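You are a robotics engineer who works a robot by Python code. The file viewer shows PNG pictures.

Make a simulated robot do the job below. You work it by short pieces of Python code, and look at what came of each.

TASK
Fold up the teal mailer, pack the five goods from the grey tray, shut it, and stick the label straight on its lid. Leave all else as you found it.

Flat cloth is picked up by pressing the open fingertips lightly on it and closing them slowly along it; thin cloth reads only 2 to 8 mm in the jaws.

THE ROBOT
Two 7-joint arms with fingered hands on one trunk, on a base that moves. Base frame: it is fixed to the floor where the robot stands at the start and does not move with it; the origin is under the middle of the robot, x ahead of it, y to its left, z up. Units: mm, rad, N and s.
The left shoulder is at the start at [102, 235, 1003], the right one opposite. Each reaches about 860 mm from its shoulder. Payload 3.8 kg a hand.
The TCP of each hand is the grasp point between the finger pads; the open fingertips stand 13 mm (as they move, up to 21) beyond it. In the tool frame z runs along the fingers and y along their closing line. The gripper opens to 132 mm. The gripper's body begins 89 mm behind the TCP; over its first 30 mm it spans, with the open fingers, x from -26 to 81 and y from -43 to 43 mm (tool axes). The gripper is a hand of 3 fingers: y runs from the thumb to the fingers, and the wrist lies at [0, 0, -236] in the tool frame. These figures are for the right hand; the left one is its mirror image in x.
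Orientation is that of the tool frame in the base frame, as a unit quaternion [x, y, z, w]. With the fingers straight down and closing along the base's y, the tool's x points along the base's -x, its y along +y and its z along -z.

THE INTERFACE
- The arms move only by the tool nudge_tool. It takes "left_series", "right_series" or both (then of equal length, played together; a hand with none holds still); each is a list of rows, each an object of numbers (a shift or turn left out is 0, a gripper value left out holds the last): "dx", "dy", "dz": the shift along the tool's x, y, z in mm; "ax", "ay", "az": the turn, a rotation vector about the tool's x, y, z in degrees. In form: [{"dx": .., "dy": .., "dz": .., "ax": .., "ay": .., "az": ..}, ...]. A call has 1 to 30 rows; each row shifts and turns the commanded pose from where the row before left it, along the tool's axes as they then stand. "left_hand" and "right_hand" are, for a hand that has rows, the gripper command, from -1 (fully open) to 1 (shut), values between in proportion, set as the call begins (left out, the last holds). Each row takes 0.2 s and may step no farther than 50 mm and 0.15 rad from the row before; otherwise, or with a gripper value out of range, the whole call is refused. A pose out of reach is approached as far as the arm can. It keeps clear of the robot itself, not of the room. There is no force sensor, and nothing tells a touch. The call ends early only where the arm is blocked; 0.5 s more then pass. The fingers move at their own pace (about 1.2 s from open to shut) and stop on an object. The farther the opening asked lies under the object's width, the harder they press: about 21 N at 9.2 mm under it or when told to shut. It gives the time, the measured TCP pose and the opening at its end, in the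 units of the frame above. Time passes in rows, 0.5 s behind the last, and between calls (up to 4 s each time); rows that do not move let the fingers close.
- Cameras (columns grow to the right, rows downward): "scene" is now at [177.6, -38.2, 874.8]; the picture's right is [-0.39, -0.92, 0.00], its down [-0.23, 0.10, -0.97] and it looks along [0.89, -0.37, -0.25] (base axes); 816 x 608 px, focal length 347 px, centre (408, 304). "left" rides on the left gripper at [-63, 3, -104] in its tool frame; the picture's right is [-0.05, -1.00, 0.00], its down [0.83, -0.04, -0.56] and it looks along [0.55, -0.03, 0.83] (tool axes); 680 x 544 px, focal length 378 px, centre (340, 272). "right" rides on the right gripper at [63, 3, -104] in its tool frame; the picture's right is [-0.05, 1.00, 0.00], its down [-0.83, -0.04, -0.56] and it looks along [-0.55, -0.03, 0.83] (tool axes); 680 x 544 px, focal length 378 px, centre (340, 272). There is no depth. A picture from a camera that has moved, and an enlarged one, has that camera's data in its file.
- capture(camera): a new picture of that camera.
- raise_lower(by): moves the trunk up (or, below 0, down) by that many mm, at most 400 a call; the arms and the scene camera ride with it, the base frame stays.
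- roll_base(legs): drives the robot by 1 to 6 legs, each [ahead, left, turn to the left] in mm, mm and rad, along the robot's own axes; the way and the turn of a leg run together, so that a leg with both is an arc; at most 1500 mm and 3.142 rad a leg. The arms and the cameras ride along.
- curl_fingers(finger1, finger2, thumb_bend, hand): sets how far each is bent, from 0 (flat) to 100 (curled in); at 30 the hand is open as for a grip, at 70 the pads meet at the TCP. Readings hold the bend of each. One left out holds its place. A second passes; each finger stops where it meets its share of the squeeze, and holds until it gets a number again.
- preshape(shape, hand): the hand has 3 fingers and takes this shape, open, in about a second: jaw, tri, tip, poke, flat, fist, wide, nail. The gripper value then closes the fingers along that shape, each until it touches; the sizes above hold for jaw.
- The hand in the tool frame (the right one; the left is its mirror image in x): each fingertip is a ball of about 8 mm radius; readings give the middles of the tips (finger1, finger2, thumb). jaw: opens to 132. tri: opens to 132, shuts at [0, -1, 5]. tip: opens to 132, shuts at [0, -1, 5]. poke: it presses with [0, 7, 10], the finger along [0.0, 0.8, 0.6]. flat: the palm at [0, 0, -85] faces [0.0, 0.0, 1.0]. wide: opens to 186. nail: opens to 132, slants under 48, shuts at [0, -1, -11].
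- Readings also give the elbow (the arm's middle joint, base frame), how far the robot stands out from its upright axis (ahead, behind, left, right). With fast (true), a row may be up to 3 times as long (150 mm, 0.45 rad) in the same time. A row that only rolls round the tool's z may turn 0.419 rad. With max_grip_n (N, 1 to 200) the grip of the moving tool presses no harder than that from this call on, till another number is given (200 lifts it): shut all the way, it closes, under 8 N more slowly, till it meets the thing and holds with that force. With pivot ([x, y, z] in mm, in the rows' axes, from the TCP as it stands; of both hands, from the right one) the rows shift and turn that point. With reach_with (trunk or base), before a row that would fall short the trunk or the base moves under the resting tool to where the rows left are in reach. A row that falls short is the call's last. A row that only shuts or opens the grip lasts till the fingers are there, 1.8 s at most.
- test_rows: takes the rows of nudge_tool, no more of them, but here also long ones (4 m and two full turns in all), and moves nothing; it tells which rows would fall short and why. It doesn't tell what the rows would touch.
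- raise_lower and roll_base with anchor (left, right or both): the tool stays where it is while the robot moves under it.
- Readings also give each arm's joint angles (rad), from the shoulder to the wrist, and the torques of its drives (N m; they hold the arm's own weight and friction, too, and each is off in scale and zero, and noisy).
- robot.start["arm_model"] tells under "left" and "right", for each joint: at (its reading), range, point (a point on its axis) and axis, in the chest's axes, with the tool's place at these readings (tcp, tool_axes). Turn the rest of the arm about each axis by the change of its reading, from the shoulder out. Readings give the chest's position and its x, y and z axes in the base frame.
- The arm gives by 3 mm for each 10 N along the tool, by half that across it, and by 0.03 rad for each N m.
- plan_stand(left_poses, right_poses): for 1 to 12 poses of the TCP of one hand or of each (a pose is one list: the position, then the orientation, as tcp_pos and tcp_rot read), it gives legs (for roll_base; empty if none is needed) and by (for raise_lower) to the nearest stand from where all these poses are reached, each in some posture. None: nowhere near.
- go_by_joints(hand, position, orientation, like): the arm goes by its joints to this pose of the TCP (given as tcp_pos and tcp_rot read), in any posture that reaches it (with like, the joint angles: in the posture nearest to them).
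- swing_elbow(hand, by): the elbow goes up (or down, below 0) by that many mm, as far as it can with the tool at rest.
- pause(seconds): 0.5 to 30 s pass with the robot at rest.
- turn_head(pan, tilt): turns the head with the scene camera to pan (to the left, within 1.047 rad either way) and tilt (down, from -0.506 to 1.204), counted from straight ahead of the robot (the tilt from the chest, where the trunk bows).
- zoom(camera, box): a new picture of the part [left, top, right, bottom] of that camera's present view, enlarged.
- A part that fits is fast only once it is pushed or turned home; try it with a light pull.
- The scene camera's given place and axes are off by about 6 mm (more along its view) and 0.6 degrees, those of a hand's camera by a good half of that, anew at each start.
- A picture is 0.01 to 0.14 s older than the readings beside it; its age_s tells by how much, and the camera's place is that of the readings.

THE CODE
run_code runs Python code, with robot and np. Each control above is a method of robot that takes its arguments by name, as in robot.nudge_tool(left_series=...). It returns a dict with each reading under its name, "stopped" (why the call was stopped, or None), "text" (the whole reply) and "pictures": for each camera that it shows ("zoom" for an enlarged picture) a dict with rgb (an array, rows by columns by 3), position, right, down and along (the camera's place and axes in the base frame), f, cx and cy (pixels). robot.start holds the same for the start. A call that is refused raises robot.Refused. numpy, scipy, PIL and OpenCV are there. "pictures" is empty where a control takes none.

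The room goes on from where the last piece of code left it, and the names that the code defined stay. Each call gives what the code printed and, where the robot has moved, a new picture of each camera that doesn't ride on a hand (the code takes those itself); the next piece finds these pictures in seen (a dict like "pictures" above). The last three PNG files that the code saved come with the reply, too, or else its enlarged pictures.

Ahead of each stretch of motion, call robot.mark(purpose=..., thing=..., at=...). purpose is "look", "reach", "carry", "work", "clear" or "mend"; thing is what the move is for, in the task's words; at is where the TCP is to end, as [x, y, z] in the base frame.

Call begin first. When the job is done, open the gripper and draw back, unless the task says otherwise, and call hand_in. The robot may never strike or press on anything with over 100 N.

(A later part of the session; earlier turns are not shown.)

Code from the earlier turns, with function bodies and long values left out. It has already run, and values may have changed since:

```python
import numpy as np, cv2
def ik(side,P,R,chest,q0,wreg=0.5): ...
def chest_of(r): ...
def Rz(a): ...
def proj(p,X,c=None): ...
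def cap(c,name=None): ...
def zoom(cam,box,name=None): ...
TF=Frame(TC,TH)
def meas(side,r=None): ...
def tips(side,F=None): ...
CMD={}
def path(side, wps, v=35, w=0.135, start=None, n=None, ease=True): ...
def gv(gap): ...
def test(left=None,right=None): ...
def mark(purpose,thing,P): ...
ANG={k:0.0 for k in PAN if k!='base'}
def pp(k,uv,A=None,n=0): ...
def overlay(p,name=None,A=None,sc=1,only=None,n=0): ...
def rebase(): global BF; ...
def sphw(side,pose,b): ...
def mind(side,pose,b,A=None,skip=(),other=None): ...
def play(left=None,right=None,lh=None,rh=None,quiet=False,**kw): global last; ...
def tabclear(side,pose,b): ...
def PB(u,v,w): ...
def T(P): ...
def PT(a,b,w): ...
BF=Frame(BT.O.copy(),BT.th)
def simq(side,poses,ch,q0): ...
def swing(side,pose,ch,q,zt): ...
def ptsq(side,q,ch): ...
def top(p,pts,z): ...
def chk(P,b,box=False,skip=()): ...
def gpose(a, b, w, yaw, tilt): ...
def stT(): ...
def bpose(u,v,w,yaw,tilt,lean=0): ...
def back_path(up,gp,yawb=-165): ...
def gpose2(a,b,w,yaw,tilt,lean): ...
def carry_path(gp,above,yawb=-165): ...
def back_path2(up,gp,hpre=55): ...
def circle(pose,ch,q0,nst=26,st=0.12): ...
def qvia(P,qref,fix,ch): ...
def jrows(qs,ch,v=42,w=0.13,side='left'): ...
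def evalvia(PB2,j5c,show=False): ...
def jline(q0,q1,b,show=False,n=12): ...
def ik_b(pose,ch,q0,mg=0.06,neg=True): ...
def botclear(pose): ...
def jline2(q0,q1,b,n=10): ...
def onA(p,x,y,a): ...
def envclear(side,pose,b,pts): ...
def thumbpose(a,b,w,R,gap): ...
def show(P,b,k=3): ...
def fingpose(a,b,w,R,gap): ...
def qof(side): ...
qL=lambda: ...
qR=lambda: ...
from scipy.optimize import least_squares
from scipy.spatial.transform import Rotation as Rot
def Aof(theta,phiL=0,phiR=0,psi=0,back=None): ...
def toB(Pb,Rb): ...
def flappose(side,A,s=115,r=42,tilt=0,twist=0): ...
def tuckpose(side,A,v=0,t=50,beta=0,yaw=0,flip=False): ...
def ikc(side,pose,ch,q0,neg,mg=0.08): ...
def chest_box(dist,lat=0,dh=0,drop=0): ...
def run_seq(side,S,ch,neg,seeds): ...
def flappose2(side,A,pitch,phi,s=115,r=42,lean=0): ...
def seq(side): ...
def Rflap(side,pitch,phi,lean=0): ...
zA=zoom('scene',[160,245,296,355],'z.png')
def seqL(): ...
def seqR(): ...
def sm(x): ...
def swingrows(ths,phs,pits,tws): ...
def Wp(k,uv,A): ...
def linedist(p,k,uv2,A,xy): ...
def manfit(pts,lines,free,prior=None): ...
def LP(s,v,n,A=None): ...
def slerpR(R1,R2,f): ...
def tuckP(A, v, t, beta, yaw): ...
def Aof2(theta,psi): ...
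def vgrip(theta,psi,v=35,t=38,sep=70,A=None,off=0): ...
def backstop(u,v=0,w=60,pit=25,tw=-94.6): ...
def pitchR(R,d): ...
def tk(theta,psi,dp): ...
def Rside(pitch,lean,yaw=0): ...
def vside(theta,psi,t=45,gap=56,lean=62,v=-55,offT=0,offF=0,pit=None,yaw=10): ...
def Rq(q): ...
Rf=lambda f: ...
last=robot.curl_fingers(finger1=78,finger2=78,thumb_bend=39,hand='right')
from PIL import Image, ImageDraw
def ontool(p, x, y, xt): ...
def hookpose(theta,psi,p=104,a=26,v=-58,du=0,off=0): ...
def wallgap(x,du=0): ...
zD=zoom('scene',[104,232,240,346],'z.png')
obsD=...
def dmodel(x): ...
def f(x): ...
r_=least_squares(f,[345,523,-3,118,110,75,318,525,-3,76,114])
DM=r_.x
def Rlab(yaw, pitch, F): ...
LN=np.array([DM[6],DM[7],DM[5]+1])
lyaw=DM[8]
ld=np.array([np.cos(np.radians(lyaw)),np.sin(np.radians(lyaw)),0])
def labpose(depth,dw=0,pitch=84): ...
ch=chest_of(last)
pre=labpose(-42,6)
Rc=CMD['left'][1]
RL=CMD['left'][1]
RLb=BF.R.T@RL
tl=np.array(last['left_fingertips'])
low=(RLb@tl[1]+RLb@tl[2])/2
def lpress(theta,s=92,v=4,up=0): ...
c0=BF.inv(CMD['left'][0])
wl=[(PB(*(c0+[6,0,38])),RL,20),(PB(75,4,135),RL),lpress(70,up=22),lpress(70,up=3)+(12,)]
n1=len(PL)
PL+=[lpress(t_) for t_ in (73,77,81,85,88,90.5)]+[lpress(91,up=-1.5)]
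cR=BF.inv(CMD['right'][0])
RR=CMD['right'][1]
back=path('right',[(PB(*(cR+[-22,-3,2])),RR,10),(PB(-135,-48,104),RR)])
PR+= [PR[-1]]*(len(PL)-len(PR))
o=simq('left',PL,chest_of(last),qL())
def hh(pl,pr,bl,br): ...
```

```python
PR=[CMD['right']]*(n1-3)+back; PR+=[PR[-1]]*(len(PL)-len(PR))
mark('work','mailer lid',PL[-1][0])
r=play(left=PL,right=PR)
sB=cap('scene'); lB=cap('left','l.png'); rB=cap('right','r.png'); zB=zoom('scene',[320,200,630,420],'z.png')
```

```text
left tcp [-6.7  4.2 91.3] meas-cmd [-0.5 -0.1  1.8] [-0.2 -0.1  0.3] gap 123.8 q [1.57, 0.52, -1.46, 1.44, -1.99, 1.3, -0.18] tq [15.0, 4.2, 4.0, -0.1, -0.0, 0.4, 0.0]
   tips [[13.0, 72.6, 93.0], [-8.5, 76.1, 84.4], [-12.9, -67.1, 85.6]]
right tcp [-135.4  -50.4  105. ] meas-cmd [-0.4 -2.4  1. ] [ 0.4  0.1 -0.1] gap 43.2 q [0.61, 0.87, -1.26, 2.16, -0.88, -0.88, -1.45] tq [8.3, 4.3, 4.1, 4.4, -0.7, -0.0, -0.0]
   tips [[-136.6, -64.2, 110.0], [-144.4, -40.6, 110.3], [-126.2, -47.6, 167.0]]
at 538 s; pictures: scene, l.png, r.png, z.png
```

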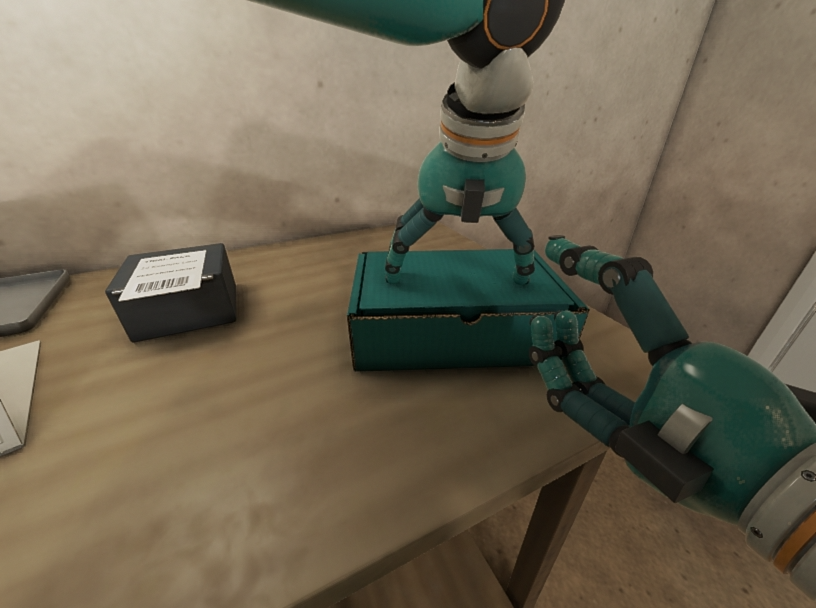

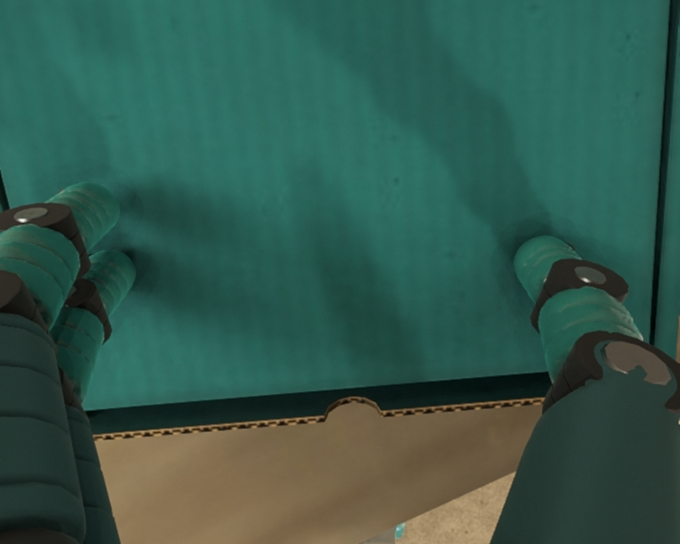

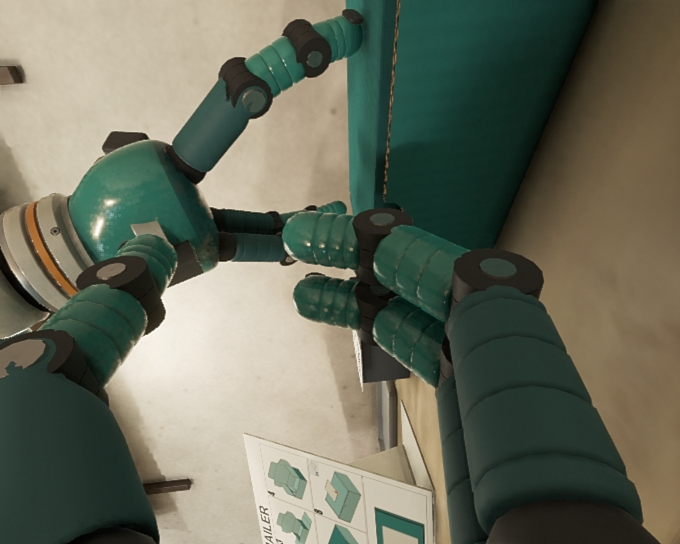

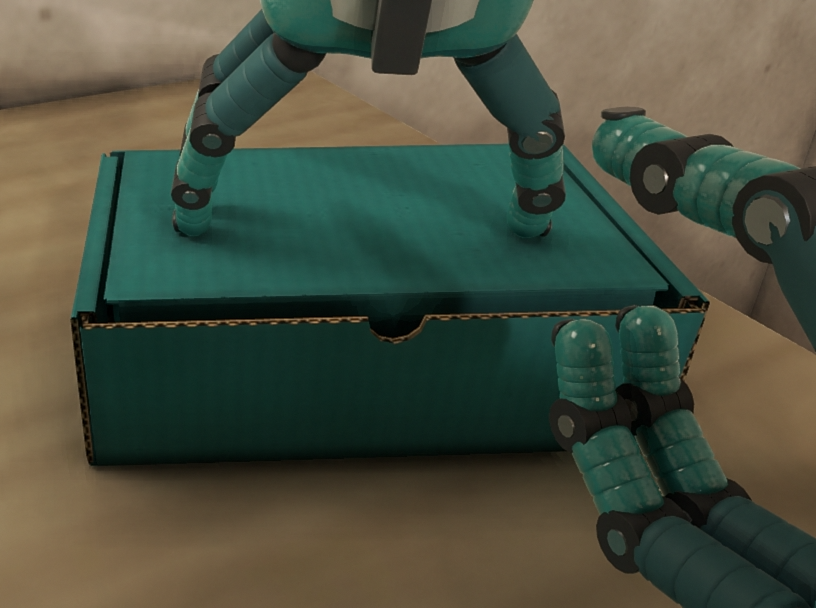

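```python
ANG.update(Aof2(89,85)); ANG.update(du=5,dth=2)
manfit([(zB,'lid',(299.3,110),(107,300)),(zB,'lid',(299.3,-110),(665,292)),(zB,'lid',(149.7,110),(126,153)),(zB,'front',(-149.5,0),(398,319)),(zB,'front',(-76.5,117.3),(96,464)),(zB,'front',(-149.5,117.3),(84,326)),(lB,'front',(-149.5,0),(354,415))],
       [(zB,'lid',[(149.7,80),(149.7,-80)],(480,146)),(zB,'front',[(-76.5,100),(-76.5,-100)],(550,451)),(zB,'front',[(-149.5,100),(-149.5,-100)],(690,307)),
        (lB,'lid',[(299.3,80),(299.3,-80)],(100,409)),(lB,'lid',[(299.3,80),(299.3,-80)],(540,372)),(lB,'front',[(-149.5,100),(-149.5,-100)],(100,437)),(lB,'front',[(-149.5,100),(-149.5,-100)],(540,401)),
        (lB,'lid',[(160,-110),(290,-110)],(668,10)),(lB,'lid',[(160,-110),(290,-110)],(650,330)),
        (rB,'front',[(-149.5,100),(-149.5,-100)],(398,5)),(rB,'front',[(-149.5,100),(-149.5,-100)],(385,200)),(rB,'front',[(-76.5,100),(-76.5,-100)],(596,5)),(rB,'front',[(-76.5,100),(-76.5,-100)],(507,245)),
        (rB,'lid',[(149.7,80),(149.7,-80)],(347,80))],
       ['du','dv','dth','back','lid','front'])
overlay(zB,'o1.png',only=['lid','front','spL','spR','outL','outR','base']); overlay(rB,'o3.png',sc=1.5,only=['lid','front','spL','spR','base'])
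print(pp('lid',[(299.3,0),(149.7,0)],ANG), pp('front',[(-149.5,0)],ANG))
```

```text
{'du': 6.5, 'dv': 1.0, 'dth': 2.4, 'back': 84.6, 'lid': 95.1, 'front': 88.5} theta 89.7 [-1.3, 1.8, -0.2, -1.4, -1.4, 0.0, -1.4, -1.7, 0.6, 1.7, -0.8, -0.9, -0.1, 0.9, 0.1, -0.2, 0.3, -1.2, 1.4, -1.4, 1.6, 1.7, -0.2, -0.9, 0.3, -4.1, 8.2, -2.1, 0.1, 0.1, 0.0, -0.1, 0.1, 0.1]
[[-59.7  -1.7  75. ]
 [ 89.8   4.5  74.3]] [[-71.9  -2.2  74.4]]
at 538 s; pictures: o1.png, o3.png
```

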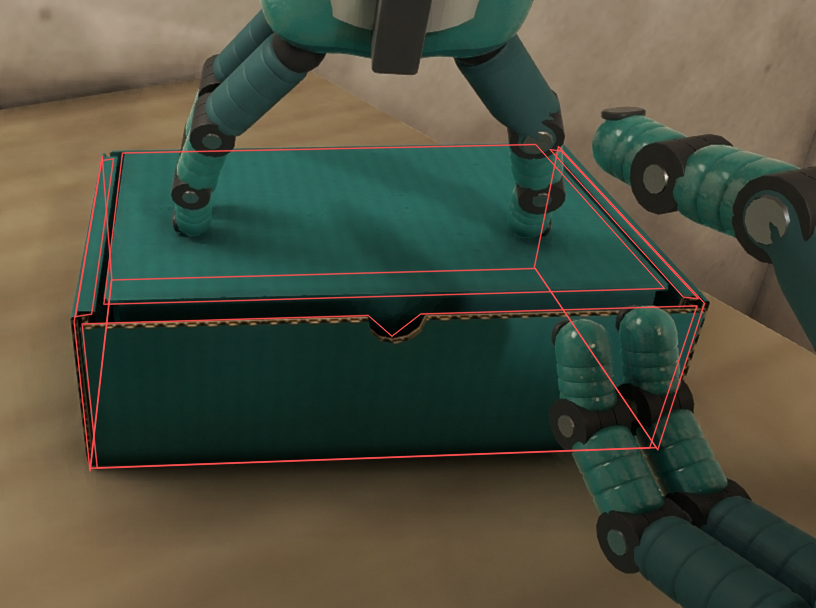

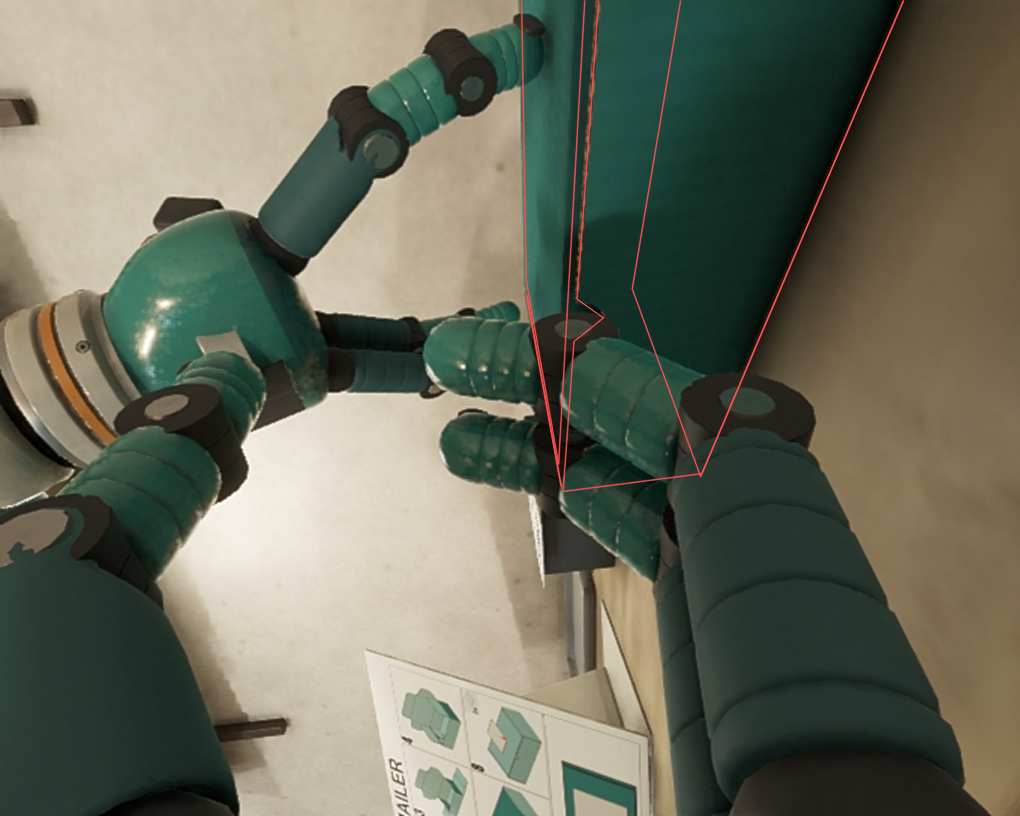

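```python
rebase(); Ac=dict(ANG); Ac['dustL']=Ac['dustR']=89
c0=CMD['left'][0]
RL=BF.R@Rflap('left',20,-96)
hovL=(PB(58,-18,150),RL)
PL=[(c0+np.array([0,0,-1.5]),CMD['left'][1]),(c0+np.array([0,0,-3.]),CMD['left'][1]),(c0+np.array([0,0,-3.]),CMD['left'][1])]
up=path('left',[(c0+np.array([0,0,25.]),CMD['left'][1],12),hovL],start=PL[-1])
pre=labpose(-30,3); RR=CMD['right'][1]
wr=[(PB(-140,110,105),slerpR(RR,pre[1],0.5)),(PT(*(LN+[-75,-22,14])),pre[1]),pre+(20,)]
PR=path('right',wr); o=simq('right',PR,chest_of(last),qR())
eL=ik('left',*hovL,chest_of(last),qL()); print(eL[0].round(2),eL[1])
for p,x in zip(PR,o): print(T(p[0]).round(0),x[0].round(2).tolist(),round(x[1],1),mind('right',p,59,Ac),tabclear('right',p,59),'wrist',T(x[2][5]).round(0),'elbow',T(x[2][3]).round(0), envclear('right',p,59,x[2]))
print('left elbow',T(eL[2][3]))
test(None,PR)
mark('work','mailer lid',PL[-1][0])
r=play(left=PL)
zB=zoom('scene',[320,200,630,420],'z.png')
```

```text
[ 1.7  0.4 -1.4  0.9 -1.8  1.4 -0.5] 0.002712456851259011
[ 56. 241. 104.] [0.63, 0.81, -1.27, 2.15, -0.86, -0.92, -1.5] 0.0 (51.3, 'f1T-front') (52.5, 'f1P') wrist [-179.  260.  124.] elbow [-389.   54.  176.] {'hand_card': 413, 'arm_card': 442, 'wall': 547, 'disp': 313}
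[ 68. 275. 105.] [0.64, 0.71, -1.3, 2.14, -0.83, -0.98, -1.58] 0.0 (54.0, 'f1T-front') (53.0, 'f1P') wrist [-167.  293.  125.] elbow [-365.   72.  159.] {'hand_card': 378, 'arm_card': 409, 'wall': 535, 'disp': 284}
[ 82. 307. 105.] [0.66, 0.6, -1.32, 2.1, -0.82, -1.02, -1.63] 0.0 (53.1, 'f1T-front') (53.4, 'f1P') wrist [-153.  324.  126.] elbow [-341.   92.  145.] {'hand_card': 344, 'arm_card': 377, 'wall': 521, 'disp': 255}
[ 97. 338. 105.] [0.69, 0.5, -1.34, 2.05, -0.8, -1.06, -1.68] 0.0 (50.5, 'f1T-front') (53.6, 'f1P') wrist [-138.  354.  126.] elbow [-317.  115.  134.] {'hand_card': 311, 'arm_card': 345, 'wall': 505, 'disp': 226}
[115. 367. 105.] [0.71, 0.4, -1.35, 1.98, -0.79, -1.08, -1.71] 0.0 (45.5, 'f1T-front') (53.7, 'f1P') wrist [-120.  382.  127.] elbow [-294.  138.  127.] {'hand_card': 279, 'arm_card': 314, 'wall': 488, 'disp': 198}
[136. 397. 104.] [0.73, 0.29, -1.35, 1.88, -0.78, -1.09, -1.72] 0.0 (42.1, 'f1T-front') (52.6, 'f1P') wrist [-99. 410. 126.] elbow [-270.  165.  123.] {'hand_card': 245, 'arm_card': 280, 'wall': 467, 'disp': 169}
[160. 427. 101.] [0.76, 0.18, -1.35, 1.76, -0.78, -1.09, -1.72] 0.0 (57.1, 'f1T-outL') (49.9, 'f1P') wrist [-75. 439. 124.] elbow [-246.  194.  122.] {'hand_card': 209, 'arm_card': 243, 'wall': 443, 'disp': 140}
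[185. 455.  97.] [0.79, 0.07, -1.34, 1.62, -0.78, -1.07, -1.7] 0.0 (84.1, 'f1D-outL') (46.1, 'f1P') wrist [-50. 467. 121.] elbow [-224.  224.  126.] {'hand_card': 176, 'arm_card': 207, 'wall': 417, 'disp': 114}
[210. 480.  93.] [0.83, -0.03, -1.34, 1.47, -0.79, -1.03, -1.66] 0.0 (94.5, 'cam-outL') (41.9, 'f1P') wrist [-25. 490. 117.] elbow [-206.  252.  132.] {'hand_card': 147, 'arm_card': 174, 'wall': 393, 'disp': 89}
[232. 498.  88.] [0.86, -0.12, -1.33, 1.33, -0.79, -0.99, -1.62] 0.0 (93.0, 'cam-outL') (37.8, 'f1P') wrist [ -3. 507. 113.] elbow [-191.  276.  141.] {'hand_card': 126, 'arm_card': 148, 'wall': 370, 'disp': 67}
[250. 510.  84.] [0.89, -0.19, -1.32, 1.2, -0.81, -0.95, -1.57] 0.0 (91.2, 'cam-outL') (33.8, 'f1P') wrist [ 16. 519. 109.] elbow [-180.  296.  150.] {'hand_card': 110, 'arm_card': 127, 'wall': 352, 'disp': 49}
[267. 520.  80.] [0.93, -0.25, -1.31, 1.07, -0.83, -0.91, -1.51] 0.0 (89.9, 'cam-outL') (29.3, 'f1P') wrist [ 32. 529. 105.] elbow [-170.  315.  160.] {'hand_card': 98, 'arm_card': 109, 'wall': 336, 'disp': 33}
[274. 523.  78.] [0.94, -0.28, -1.3, 1.0, -0.85, -0.89, -1.48] 0.0 (89.3, 'cam-outL') (26.9, 'f1P') wrist [ 39. 532. 102.] elbow [-166.  324.  165.] {'hand_card': 94, 'arm_card': 102, 'wall': 328, 'disp': 25}
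left elbow [125. 496. 394.]
right_series every row is in reach
right fingertips at the last pose, as now bent (base frame): [[690.0, 48.0, 885.0], [698.0, 71.0, 884.0], [709.0, 55.0, 940.0]]
left tcp [-14.1   3.2  87.3] meas-cmd [-1.5 -0.6  0.8] [-0.2 -0.2  0.2] gap 124.9 q [1.57, 0.52, -1.46, 1.44, -2.0, 1.3, -0.18] tq [14.4, 4.7, 4.1, -0.5, -0.3, -0.0, 0.1]
   tips [[8.6, 70.6, 89.1], [-12.7, 75.1, 80.5], [-22.3, -66.8, 81.2]]
right tcp [-144.1  -45.2  105.2] meas-cmd [-0.7 -2.1  1.2] [ 0.4  0.1 -0.1] gap 43.2 q [0.61, 0.87, -1.26, 2.16, -0.88, -0.88, -1.45] tq [8.1, 4.4, 4.1, 4.4, -0.7, -0.0, -0.0]
   tips [[-145.8, -59.0, 110.2], [-152.6, -35.1, 110.5], [-134.7, -42.8, 167.2]]
at 538 s; pictures: scene, z.png
```

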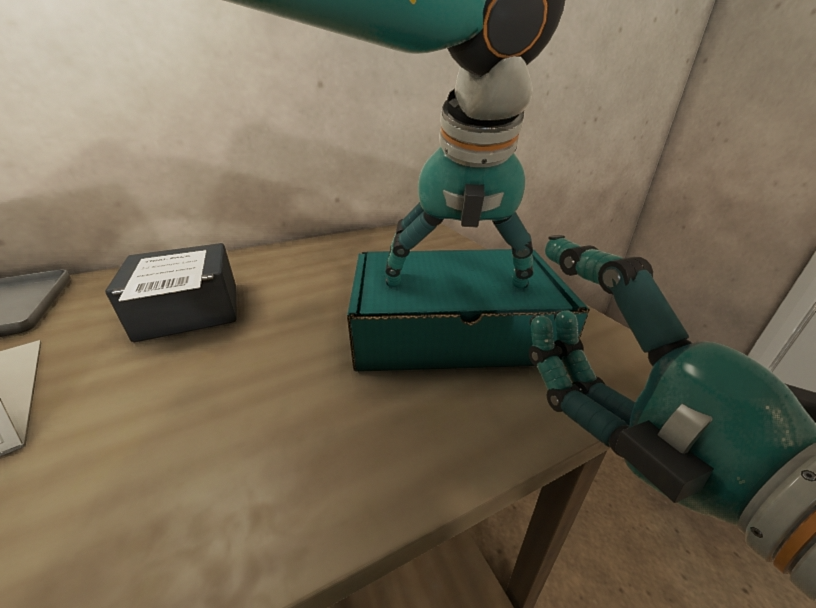

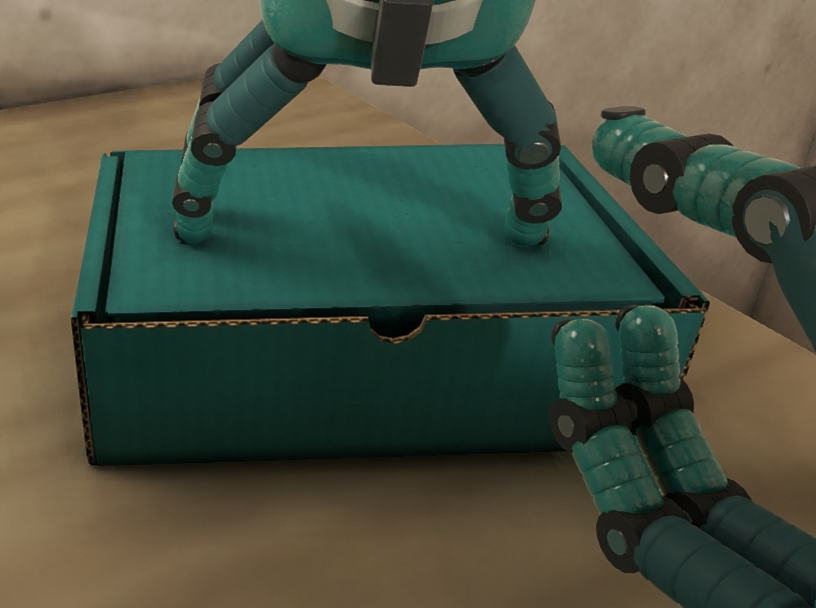

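```python
HY=14
def Rlab(yaw,pitch,F): return F.R@Rz(np.radians(yaw))@Rflap('right',pitch,0)@Rot.from_rotvec([0,-np.radians(HY),0]).as_matrix()
print((TF.R.T@Rlab(0,84,TF)).T.round(2))
pre=labpose(-26,2)
wr=[(PB(-140,110,105),slerpR(RR,pre[1],0.5)),(PT(*(LN+[-70,-26,14])),pre[1]),pre+(20,)]
PR=path('right',wr); o=simq('right',PR+[labpose(0),labpose(14)],chest_of(last),qR())
print([x[0].round(2).tolist() for x in o[-3:]],max(x[1] for x in o),min(mind('right',p,59,Ac)[0] for p in PR),min(tabclear('right',p,59)[0] for p in PR))
up=path('left',[(CMD['left'][0]+np.array([0,0,28.]),CMD['left'][1],12),hovL])
n=max(len(up),len(PR)+2); PL=up+[up[-1]]*(n-len(up)); PR=[CMD['right']]*2+PR; PR+=[PR[-1]]*(n-len(PR))
print(min(hh(a,b,50,59) for a,b in zip(PL,PR)))
test(PL,PR+[labpose(14)][:0])
test(None,PR+[labpose(0),labpose(14)])
```

```text
[[ 0.2 -1.  -0. ]
 [-0.1 -0.  -1. ]
 [ 1.   0.2 -0.1]]
[[0.98, -0.13, -1.31, 1.1, -0.83, -0.61, -1.42], [1.03, -0.2, -1.28, 0.93, -0.91, -0.54, -1.31], [1.06, -0.24, -1.27, 0.82, -0.97, -0.5, -1.23]] 0.0012705260829757752 39.6 25.5
(72, 'palm', 'thT')
left_series every row is in reach
left fingertips at the last pose, as now bent (base frame): [[637.0, -232.0, 952.0], [622.0, -216.0, 944.0], [532.0, -327.0, 944.0]]
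right_series every row is in reach
right fingertips at the last pose, as now bent (base frame): [[696.0, 44.0, 883.0], [699.0, 68.0, 884.0], [713.0, 53.0, 939.0]]
right_series every row is in reach
right fingertips at the last pose, as now bent (base frame): [[735.0, 32.0, 881.0], [737.0, 56.0, 882.0], [751.0, 41.0, 937.0]]
at 538 s; pictures: scene
```

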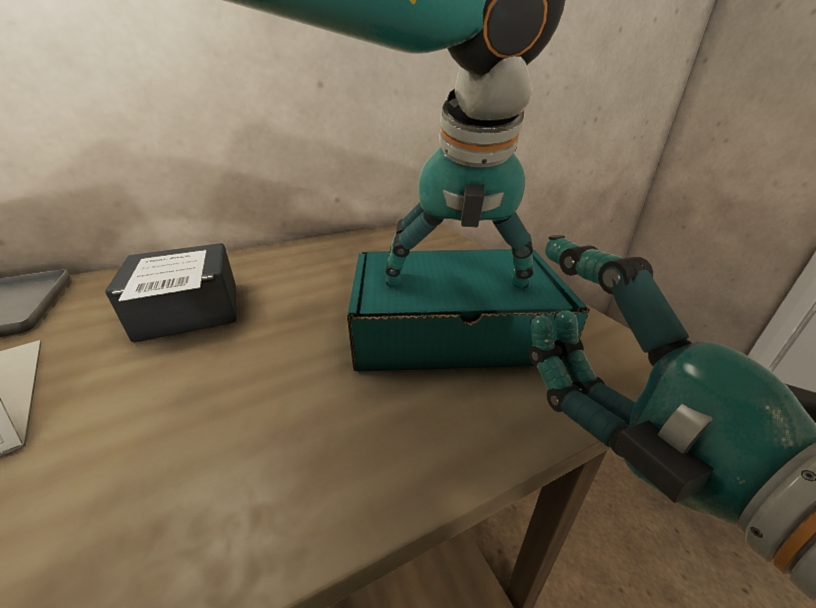

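```python
mark('reach','label',labpose(14)[0])
r=play(left=PL,right=PR,rh=gv(36))
sB=cap('scene'); lB=cap('left','l.png'); rB=cap('right','r.png'); zB=zoom('scene',[320,200,630,420],'z.png')
```

```text
left tcp [ 54.5 -18.4 148.5] meas-cmd [-3.5 -0.4 -1.5] [ 0.2  0.1 -0. ] gap 125.4 q [1.68, 0.37, -1.38, 0.97, -1.83, 1.34, -0.49] tq [17.6, 6.3, 4.2, -0.1, -0.3, -0.0, 0.1]
   tips [[74.0, 50.0, 150.5], [52.3, 52.5, 141.2], [49.4, -89.3, 140.5]]
right tcp [-49.6 318.8  75.8] meas-cmd [-2.4  0.2 -0.7] [0.  0.1 0. ] gap 38.0 q [0.97, -0.13, -1.3, 1.11, -0.83, -0.61, -1.44] tq [11.8, -4.1, 3.9, 4.4, -0.5, -0.1, -0.1]
   tips [[-41.6, 310.6, 49.3], [-56.0, 330.2, 49.5], [-43.1, 322.1, 102.8]]
at 542 s; pictures: scene, l.png, r.png, z.png
```

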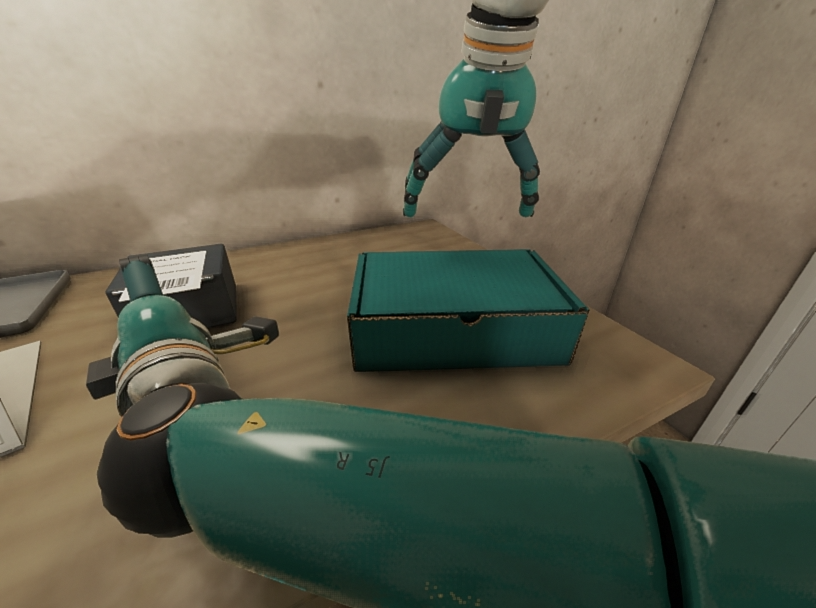

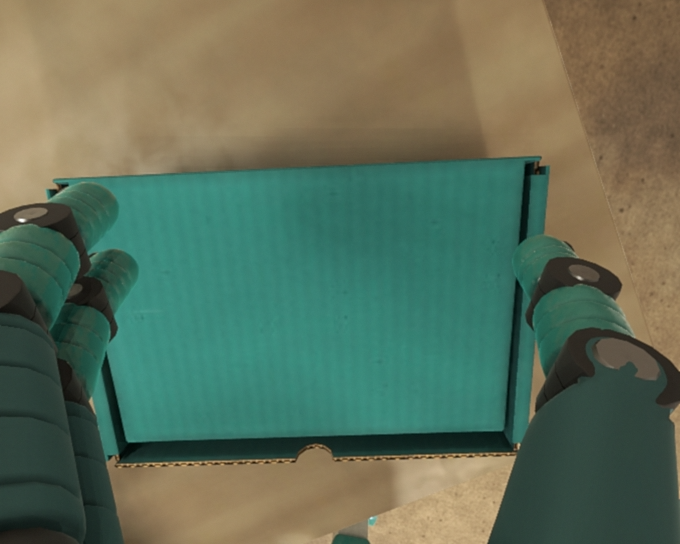

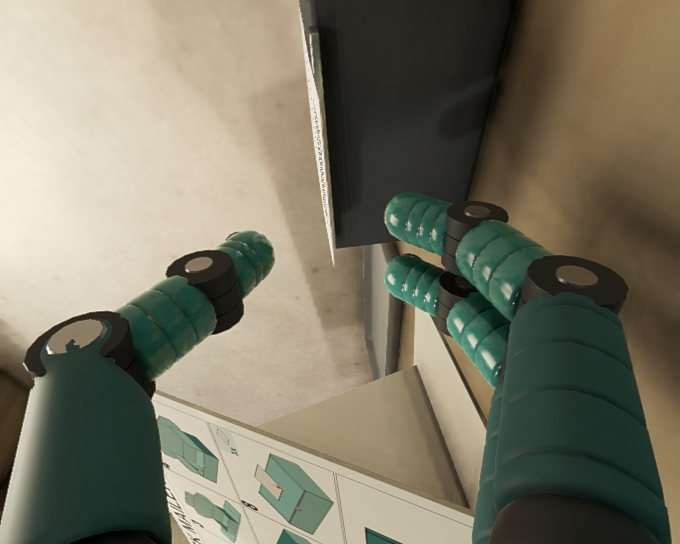

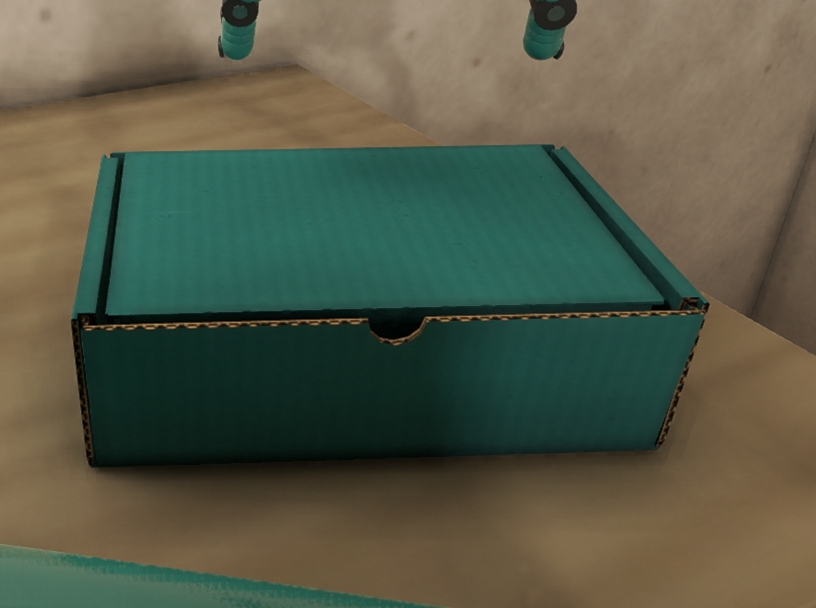

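```python
zE=zoom('right',[230,0,470,290]); M=dmodel(DM)
im=Image.fromarray(zE['rgb']); d=ImageDraw.Draw(im)
for seq__ in (['nl','nr','fr','fl','nl'],['bl','br','tr','tl','bl']):
    d.line([tuple(np.ravel(proj(zE,PT(*M[k])))[:2]) for k in seq__],fill=(255,0,0),width=1)
im.save('z.png')
print({k:np.ravel(proj(rB,PT(*M[k])))[:2].round(0) for k in ('nl','nr','fl','tl','bl')})
print(T(meas('right')[0]))
```

```text
{'nl': array([335., 266.]), 'nr': array([320.,  97.]), 'fl': array([315., 140.]), 'tl': array([332., 249.]), 'bl': array([460., 233.])}
[276. 522.  76.]
at 542 s; pictures: z.png
```

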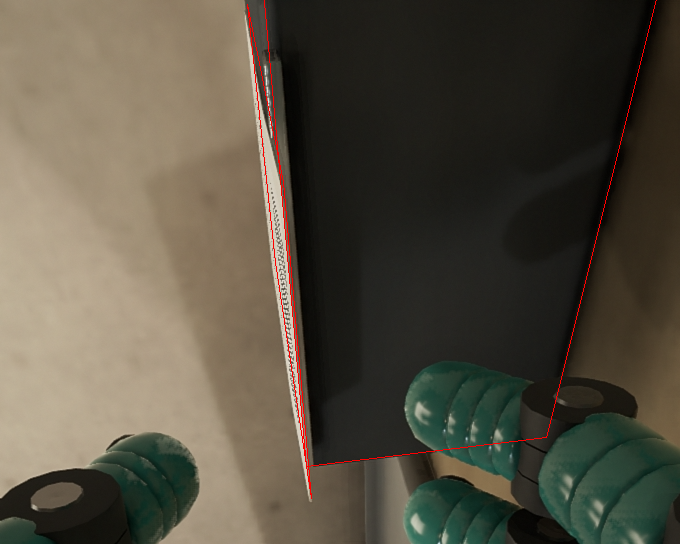

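```python
g=labpose(13,0.3); PR=path('right',[g+(12,)])
r=play(right=PR,quiet=True)
print(T(meas('right')[0]),np.round(tips('right',TF),1).tolist())
r=play(right=[CMD['right']],rh=1.0,max_grip_n=12,quiet=True)
print(last['right_finger_gap'],np.round(tips('right',TF),1).tolist())
rB=cap('right','r.png'); zE=zoom('scene',[104,232,240,346],'z.png')
```

```text
[317. 521.  75.] [[321.8, 510.5, 48.2], [315.8, 534.1, 48.4], [324.8, 521.7, 101.7]]
0.1 [[324.0, 510.3, 67.5], [319.4, 533.8, 66.8], [322.3, 521.0, 79.8]]
at 546 s; pictures: scene, r.png, z.png
```

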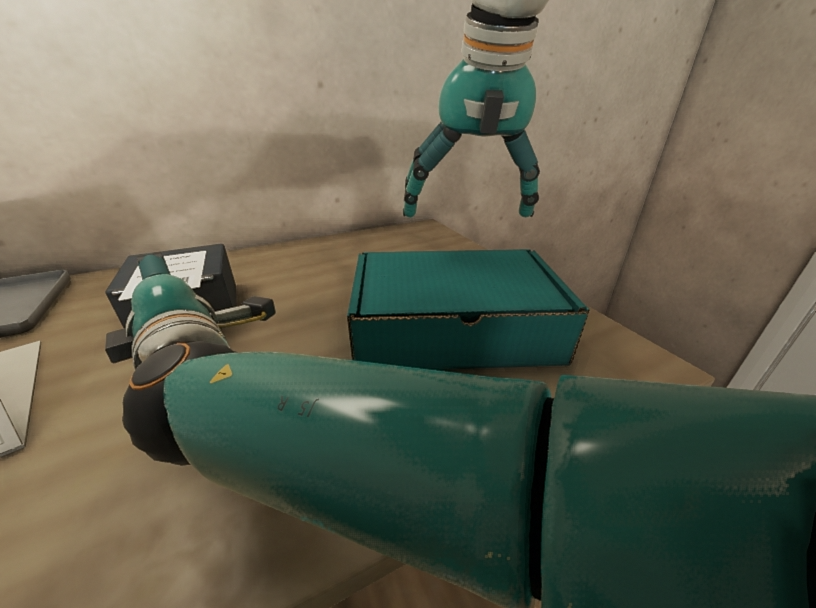

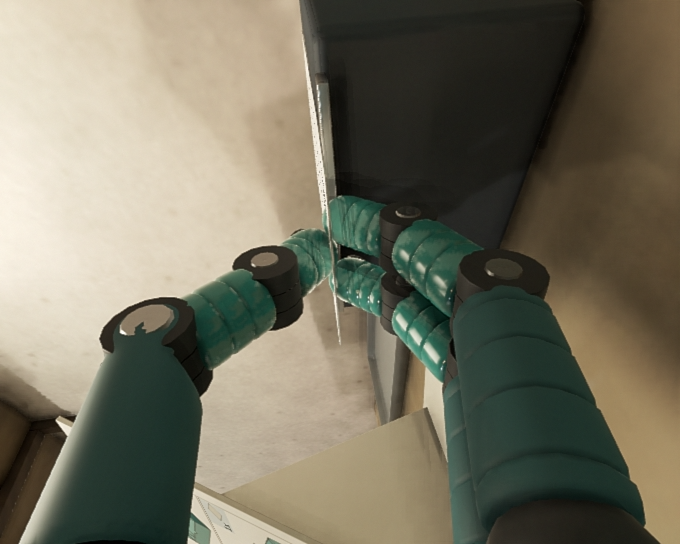

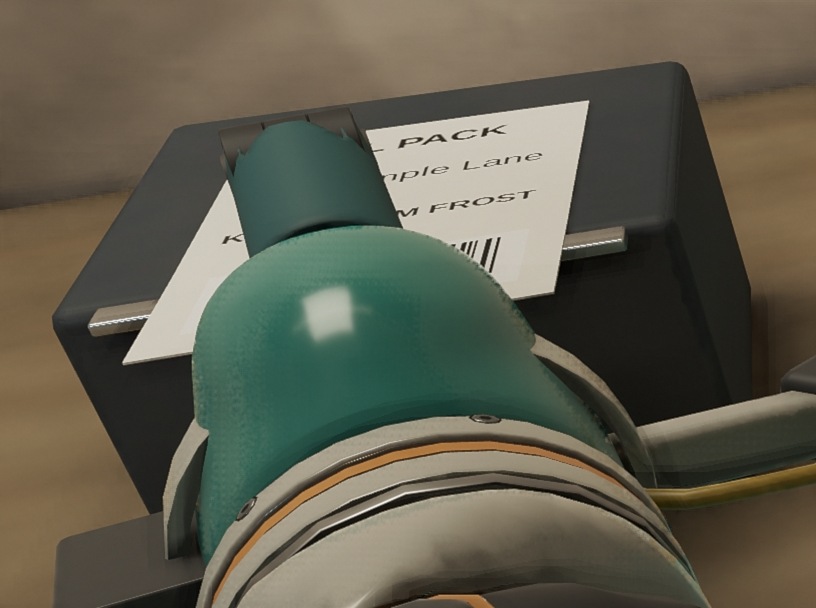

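```python
mark('work','label',labpose(-110,22)[0])
PR=[labpose(10,0.5),labpose(5,1),labpose(-1,1.8),labpose(-8,3),labpose(-17,4.5)]
r=play(right=PR)
rB=cap('right','r.png'); zE=zoom('scene',[90,232,240,356],'z.png')
```

```text
left tcp [ 54.6 -18.3 148.5] meas-cmd [-3.4 -0.3 -1.5] [ 0.2  0.1 -0. ] gap 125.4 q [1.68, 0.37, -1.38, 0.97, -1.83, 1.34, -0.49] tq [18.0, 5.3, 4.2, -0.3, -0.3, -0.1, 0.1]
   tips [[74.1, 50.1, 150.5], [52.4, 52.6, 141.2], [49.4, -89.2, 140.5]]
right tcp [-38.9 321.1  79. ] meas-cmd [-0.1 -0.6 -0. ] [-0.   0.3  0.1] gap 0.1 q [0.99, -0.15, -1.28, 1.06, -0.84, -0.58, -1.42] tq [11.3, -4.2, 3.6, 4.5, -0.6, 0.0, -0.0]
   tips [[-29.1, 314.0, 72.0], [-42.3, 334.0, 71.3], [-34.7, 323.2, 84.3]]
at 547 s; pictures: scene, r.png, z.png
```

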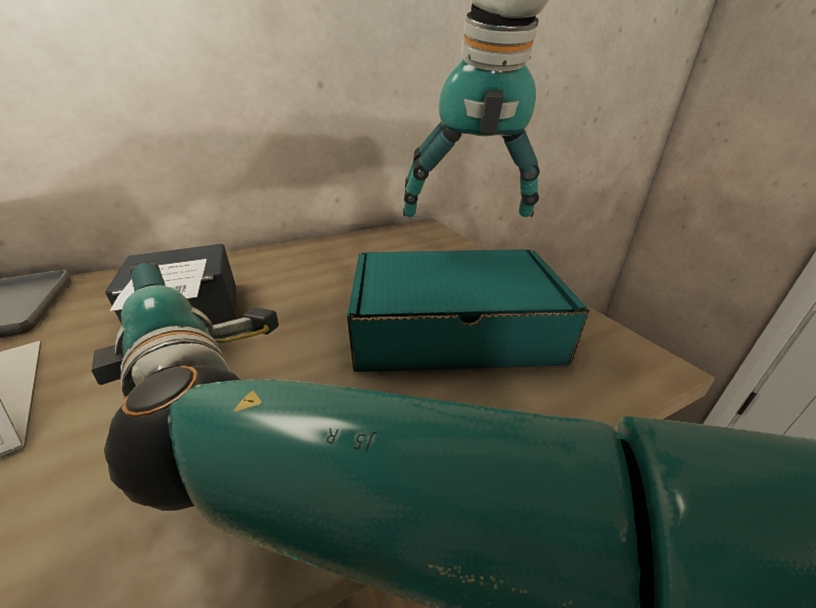

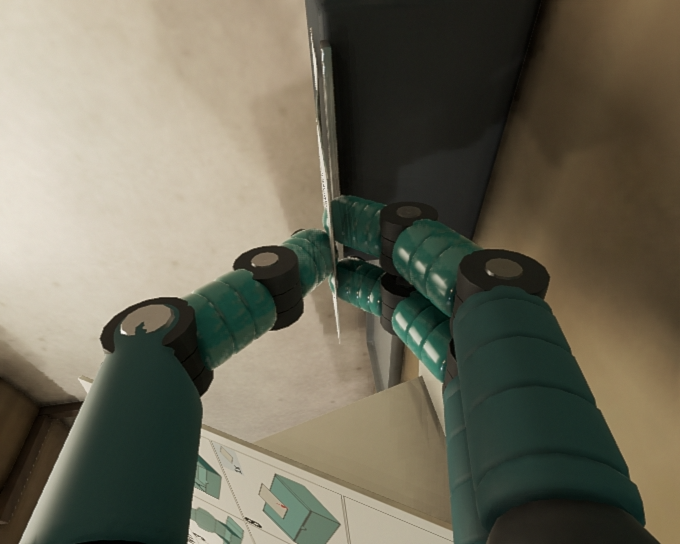

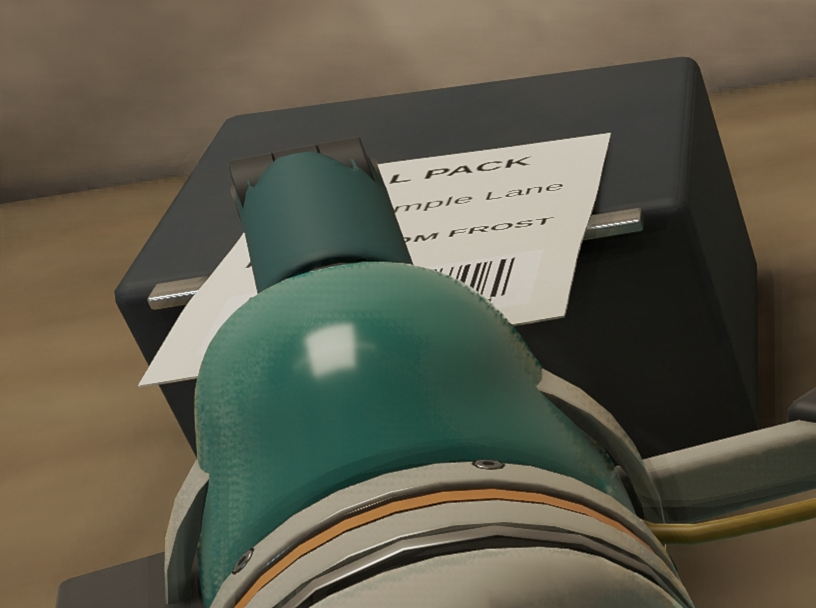

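```python
lB=cap('left'); zB=zoom('scene',[320,200,630,420])
ANG.update(Aof2(92,85))
manfit([(zB,'lid',(299.3,110),(108,313)),(zB,'lid',(299.3,-110),(663,304)),(zB,'lid',(149.7,110),(126,154)),(zB,'lid',(149.7,-110),(540,147)),(zB,'front',(-149.5,0),(398,319)),(zB,'front',(-76.5,117.3),(96,464)),(zB,'front',(-149.5,117.3),(84,326)),(zB,'base',(-76.5,-120.2),(660,448)),
        (lB,'front',(-149.5,0),(315,459)),(lB,'lid',(299.3,110),(128,441)),(lB,'lid',(299.3,-110),(503,430)),(lB,'lid',(149.7,-110),(524,160)),(lB,'front',(-149.5,-117.3),(518,453)),(lB,'front',(-149.5,117.3),(115,464))],
       [(lB,'lid',[(149.7,80),(149.7,-80)],(130,178))],['du','dv','dth','back','lid','front'])
rebase(); Ac=dict(ANG); Ac['dustL']=Ac['dustR']=89
print(pp('lid',[(299.3,0),(149.7,0),(224.5,0)],ANG).round(1))
def laypose(u,v,w,pitch,yaw=0):   # pinch centre in the box frame
    R=Rlab(yaw,pitch,BF); return (PB(u,v,w)-5*R[:,2],R)
hovR=laypose(-39,-18,128,73)
wr=[labpose(-40,22)+(16,),(PB(-75,200,128),slerpR(labpose(0)[1],hovR[1],0.4)),(PB(-55,50,131),slerpR(labpose(0)[1],hovR[1],0.9)),hovR]
PR=path('right',wr,v=32); o=simq('right',PR,chest_of(last),qR())
def labcorners(pose):
    P,R=pose; Rl=R@Rot.from_rotvec([0,np.radians(HY),0]).as_matrix(); C=P+5*R[:,2]
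    return np.array([C+Rl@[x,0,z] for x,z in ((-38,-13),(38,-13),(38,103),(-38,103))])
for p,x in zip(PR,o):
    L=labcorners(p); print(BF.inv(p[0]).round(0),x[0].round(2).tolist(),round(x[1],1),mind('right',p,70,Ac),hh(meas('left'),p,32,70),'far',BF.inv(L[2]).round(0),BF.inv(L[3]).round(0),T(L[3]).round(0))
test(None,PR)
```

```text
{'du': 1.0, 'dv': -0.7, 'dth': -0.4, 'back': 85.9, 'lid': 95.9, 'front': 87.2} theta 91.7 [-1.0, 1.5, -0.0, -0.5, -0.4, -0.1, -0.5, -0.2, -1.2, -0.7, 0.9, 1.0, -0.5, -0.3, -1.6, 0.3, -0.8, -0.0, -0.2, 0.2, 0.7, -0.1, 1.9, -0.3, 0.4, 0.1, 0.1, 0.6, -0.2, 0.1, -0.0, -0.0, 0.1, -0.1, -0.1]
[[-67.7   0.   69.9]
 [ 81.8   0.   74.4]
 [  7.    0.   72.2]]
[-48. 322.  84.] [0.98, -0.14, -1.29, 1.1, -0.81, -0.61, -1.46] 0.0 (54.7, 'cam-outL') (189, 'f2D', 'cam') far [ 65. 326.  73.] [ 38. 397.  73.] [390. 559.  73.]
[-59. 317.  93.] [0.98, -0.1, -1.3, 1.2, -0.75, -0.66, -1.52] 0.0 (59.8, 'cam-outL') (191, 'f2M', 'cam') far [ 54. 321.  82.] [ 27. 392.  82.] [378. 558.  82.]
[-69. 305. 102.] [0.97, -0.06, -1.31, 1.32, -0.68, -0.73, -1.6] 0.0 (66.5, 'cam-outL') (193, 'f2M', 'cam') far [ 44. 306.  90.] [ 19. 377.  90.] [365. 548.  90.]
[-74. 278. 113.] [0.96, 0.02, -1.31, 1.46, -0.6, -0.82, -1.66] 0.0 (71.1, 'cam-front') (188, 'f2M', 'cam') far [ 39. 275.  98.] [ 16. 347.  98.] [351. 521.  98.]
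[-76. 243. 122.] [0.95, 0.11, -1.3, 1.59, -0.53, -0.89, -1.71] 0.0 (71.7, 'cam-front') (179, 'f2P', 'cam') far [ 37. 235. 105.] [ 17. 309. 105.] [337. 485. 105.]
[-75. 208. 127.] [0.94, 0.19, -1.28, 1.7, -0.48, -0.94, -1.74] 0.0 (58.3, 'f1P-outL') (168, 'block', 'cam') far [ 37. 196. 108.] [ 19. 270. 109.] [324. 449. 109.]
[-74. 178. 129.] [0.93, 0.26, -1.26, 1.77, -0.45, -0.98, -1.76] 0.0 (39.2, 'f1M-outL') (148, 'f2D', 'f1T') far [ 37. 162. 108.] [ 23. 237. 108.] [314. 417. 108.]
[-71. 148. 130.] [0.92, 0.33, -1.25, 1.83, -0.42, -1.0, -1.76] 0.0 (26.5, 'f1M-outL') (126, 'f2D', 'f1T') far [ 39. 128. 106.] [ 27. 203. 107.] [305. 384. 107.]
[-66. 118. 130.] [0.91, 0.39, -1.22, 1.88, -0.38, -1.02, -1.77] 0.0 (25.7, 'f1M-front') (106, 'f2D', 'f1T') far [ 42.  93. 105.] [ 33. 169. 106.] [297. 350. 106.]
[-61.  87. 131.] [0.9, 0.46, -1.2, 1.92, -0.34, -1.03, -1.77] 0.0 (25.6, 'f1M-front') (89, 'f2M', 'thT') far [ 46.  59. 103.] [ 40. 134. 104.] [290. 316. 104.]
[-56.  56. 131.] [0.9, 0.52, -1.18, 1.95, -0.31, -1.04, -1.77] 0.0 (25.4, 'f1M-front') (77, 'f2M', 'thT') far [ 49.  24. 102.] [ 46. 100. 102.] [282. 282. 102.]
[-51.  26. 131.] [0.89, 0.59, -1.16, 1.98, -0.28, -1.01, -1.76] 0.0 (24.8, 'f1M-front') (65, 'block', 'thP') far [ 53.  -8. 100.] [ 51.  68. 101.] [274. 250. 101.]
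[-46.  -4. 130.] [0.88, 0.66, -1.14, 1.99, -0.25, -0.97, -1.75] 0.0 (22.6, 'f1P-front') (57, 'block', 'thP') far [ 57. -40.  99.] [57. 36. 99.] [267. 219.  99.]
[-44. -19. 129.] [0.87, 0.7, -1.13, 1.99, -0.24, -0.95, -1.74] 0.0 (21.5, 'f1P-front') (57, 'block', 'thP') far [ 59. -56.  98.] [59. 20. 98.] [263. 203.  98.]
right_series every row is in reach
right fingertips at the last pose, as now bent (base frame): [[497.0, -227.0, 923.0], [507.0, -205.0, 923.0], [503.0, -218.0, 936.0]]
at 547 s; pictures: scene, 778_zoom.png
```

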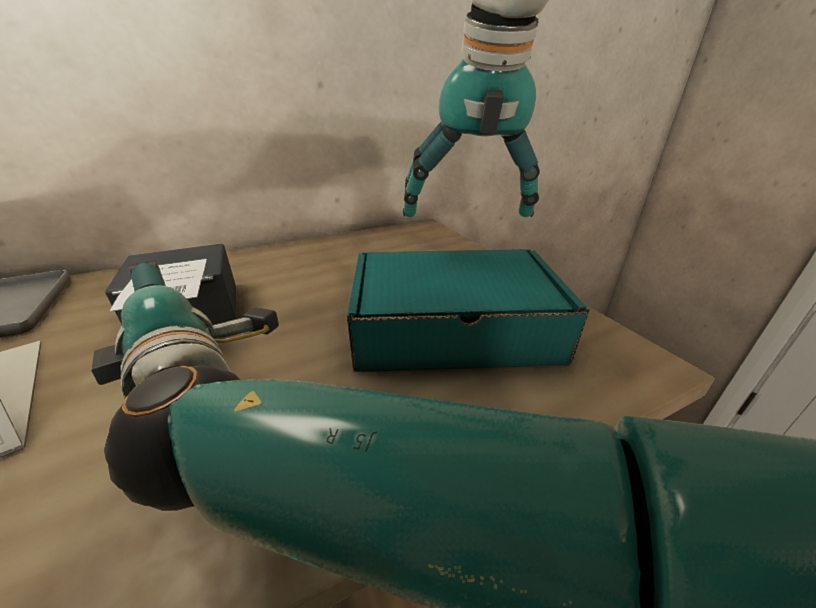

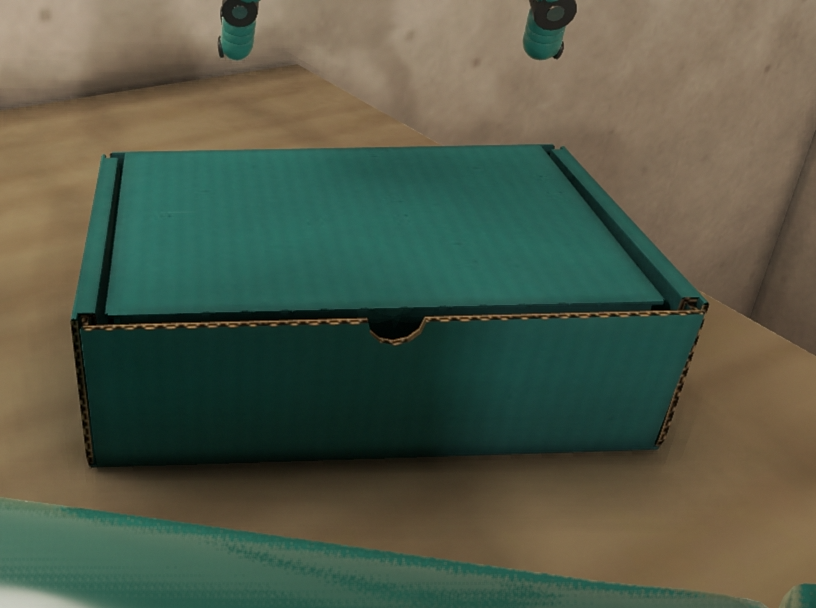

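```python
mark('carry','label',hovR[0])
r=play(left=[CMD['left']]*len(PR),right=PR,lh=gv(30))
sB=cap('scene'); lB=cap('left','l.png'); rB=cap('right','r.png'); zB=zoom('scene',[320,170,630,410],'z.png')
```

```text
left tcp [ 53.6 -17.3 148.5] meas-cmd [-3.4 -0.3 -1.5] [ 0.2  0.1 -0. ] gap 30.1 q [1.68, 0.37, -1.38, 0.97, -1.83, 1.34, -0.49] tq [17.4, 5.6, 4.2, -0.7, -0.3, -0.1, 0.2]
   tips [[69.0, 4.5, 148.9], [45.8, 5.8, 140.2], [52.7, -41.1, 144.1]]
right tcp [-43.8 -18.6 131.3] meas-cmd [-0.2  0.6  1.9] [-0.   0.2  0.1] gap 0.1 q [0.89, 0.71, -1.14, 2.0, -0.23, -0.95, -1.74] tq [11.6, 3.4, 5.8, 3.3, -0.7, 0.3, 0.0]
   tips [[-38.5, -28.7, 123.2], [-44.5, -5.2, 125.3], [-38.2, -18.1, 135.6]]
at 550 s; pictures: scene, l.png, r.png, z.png
```

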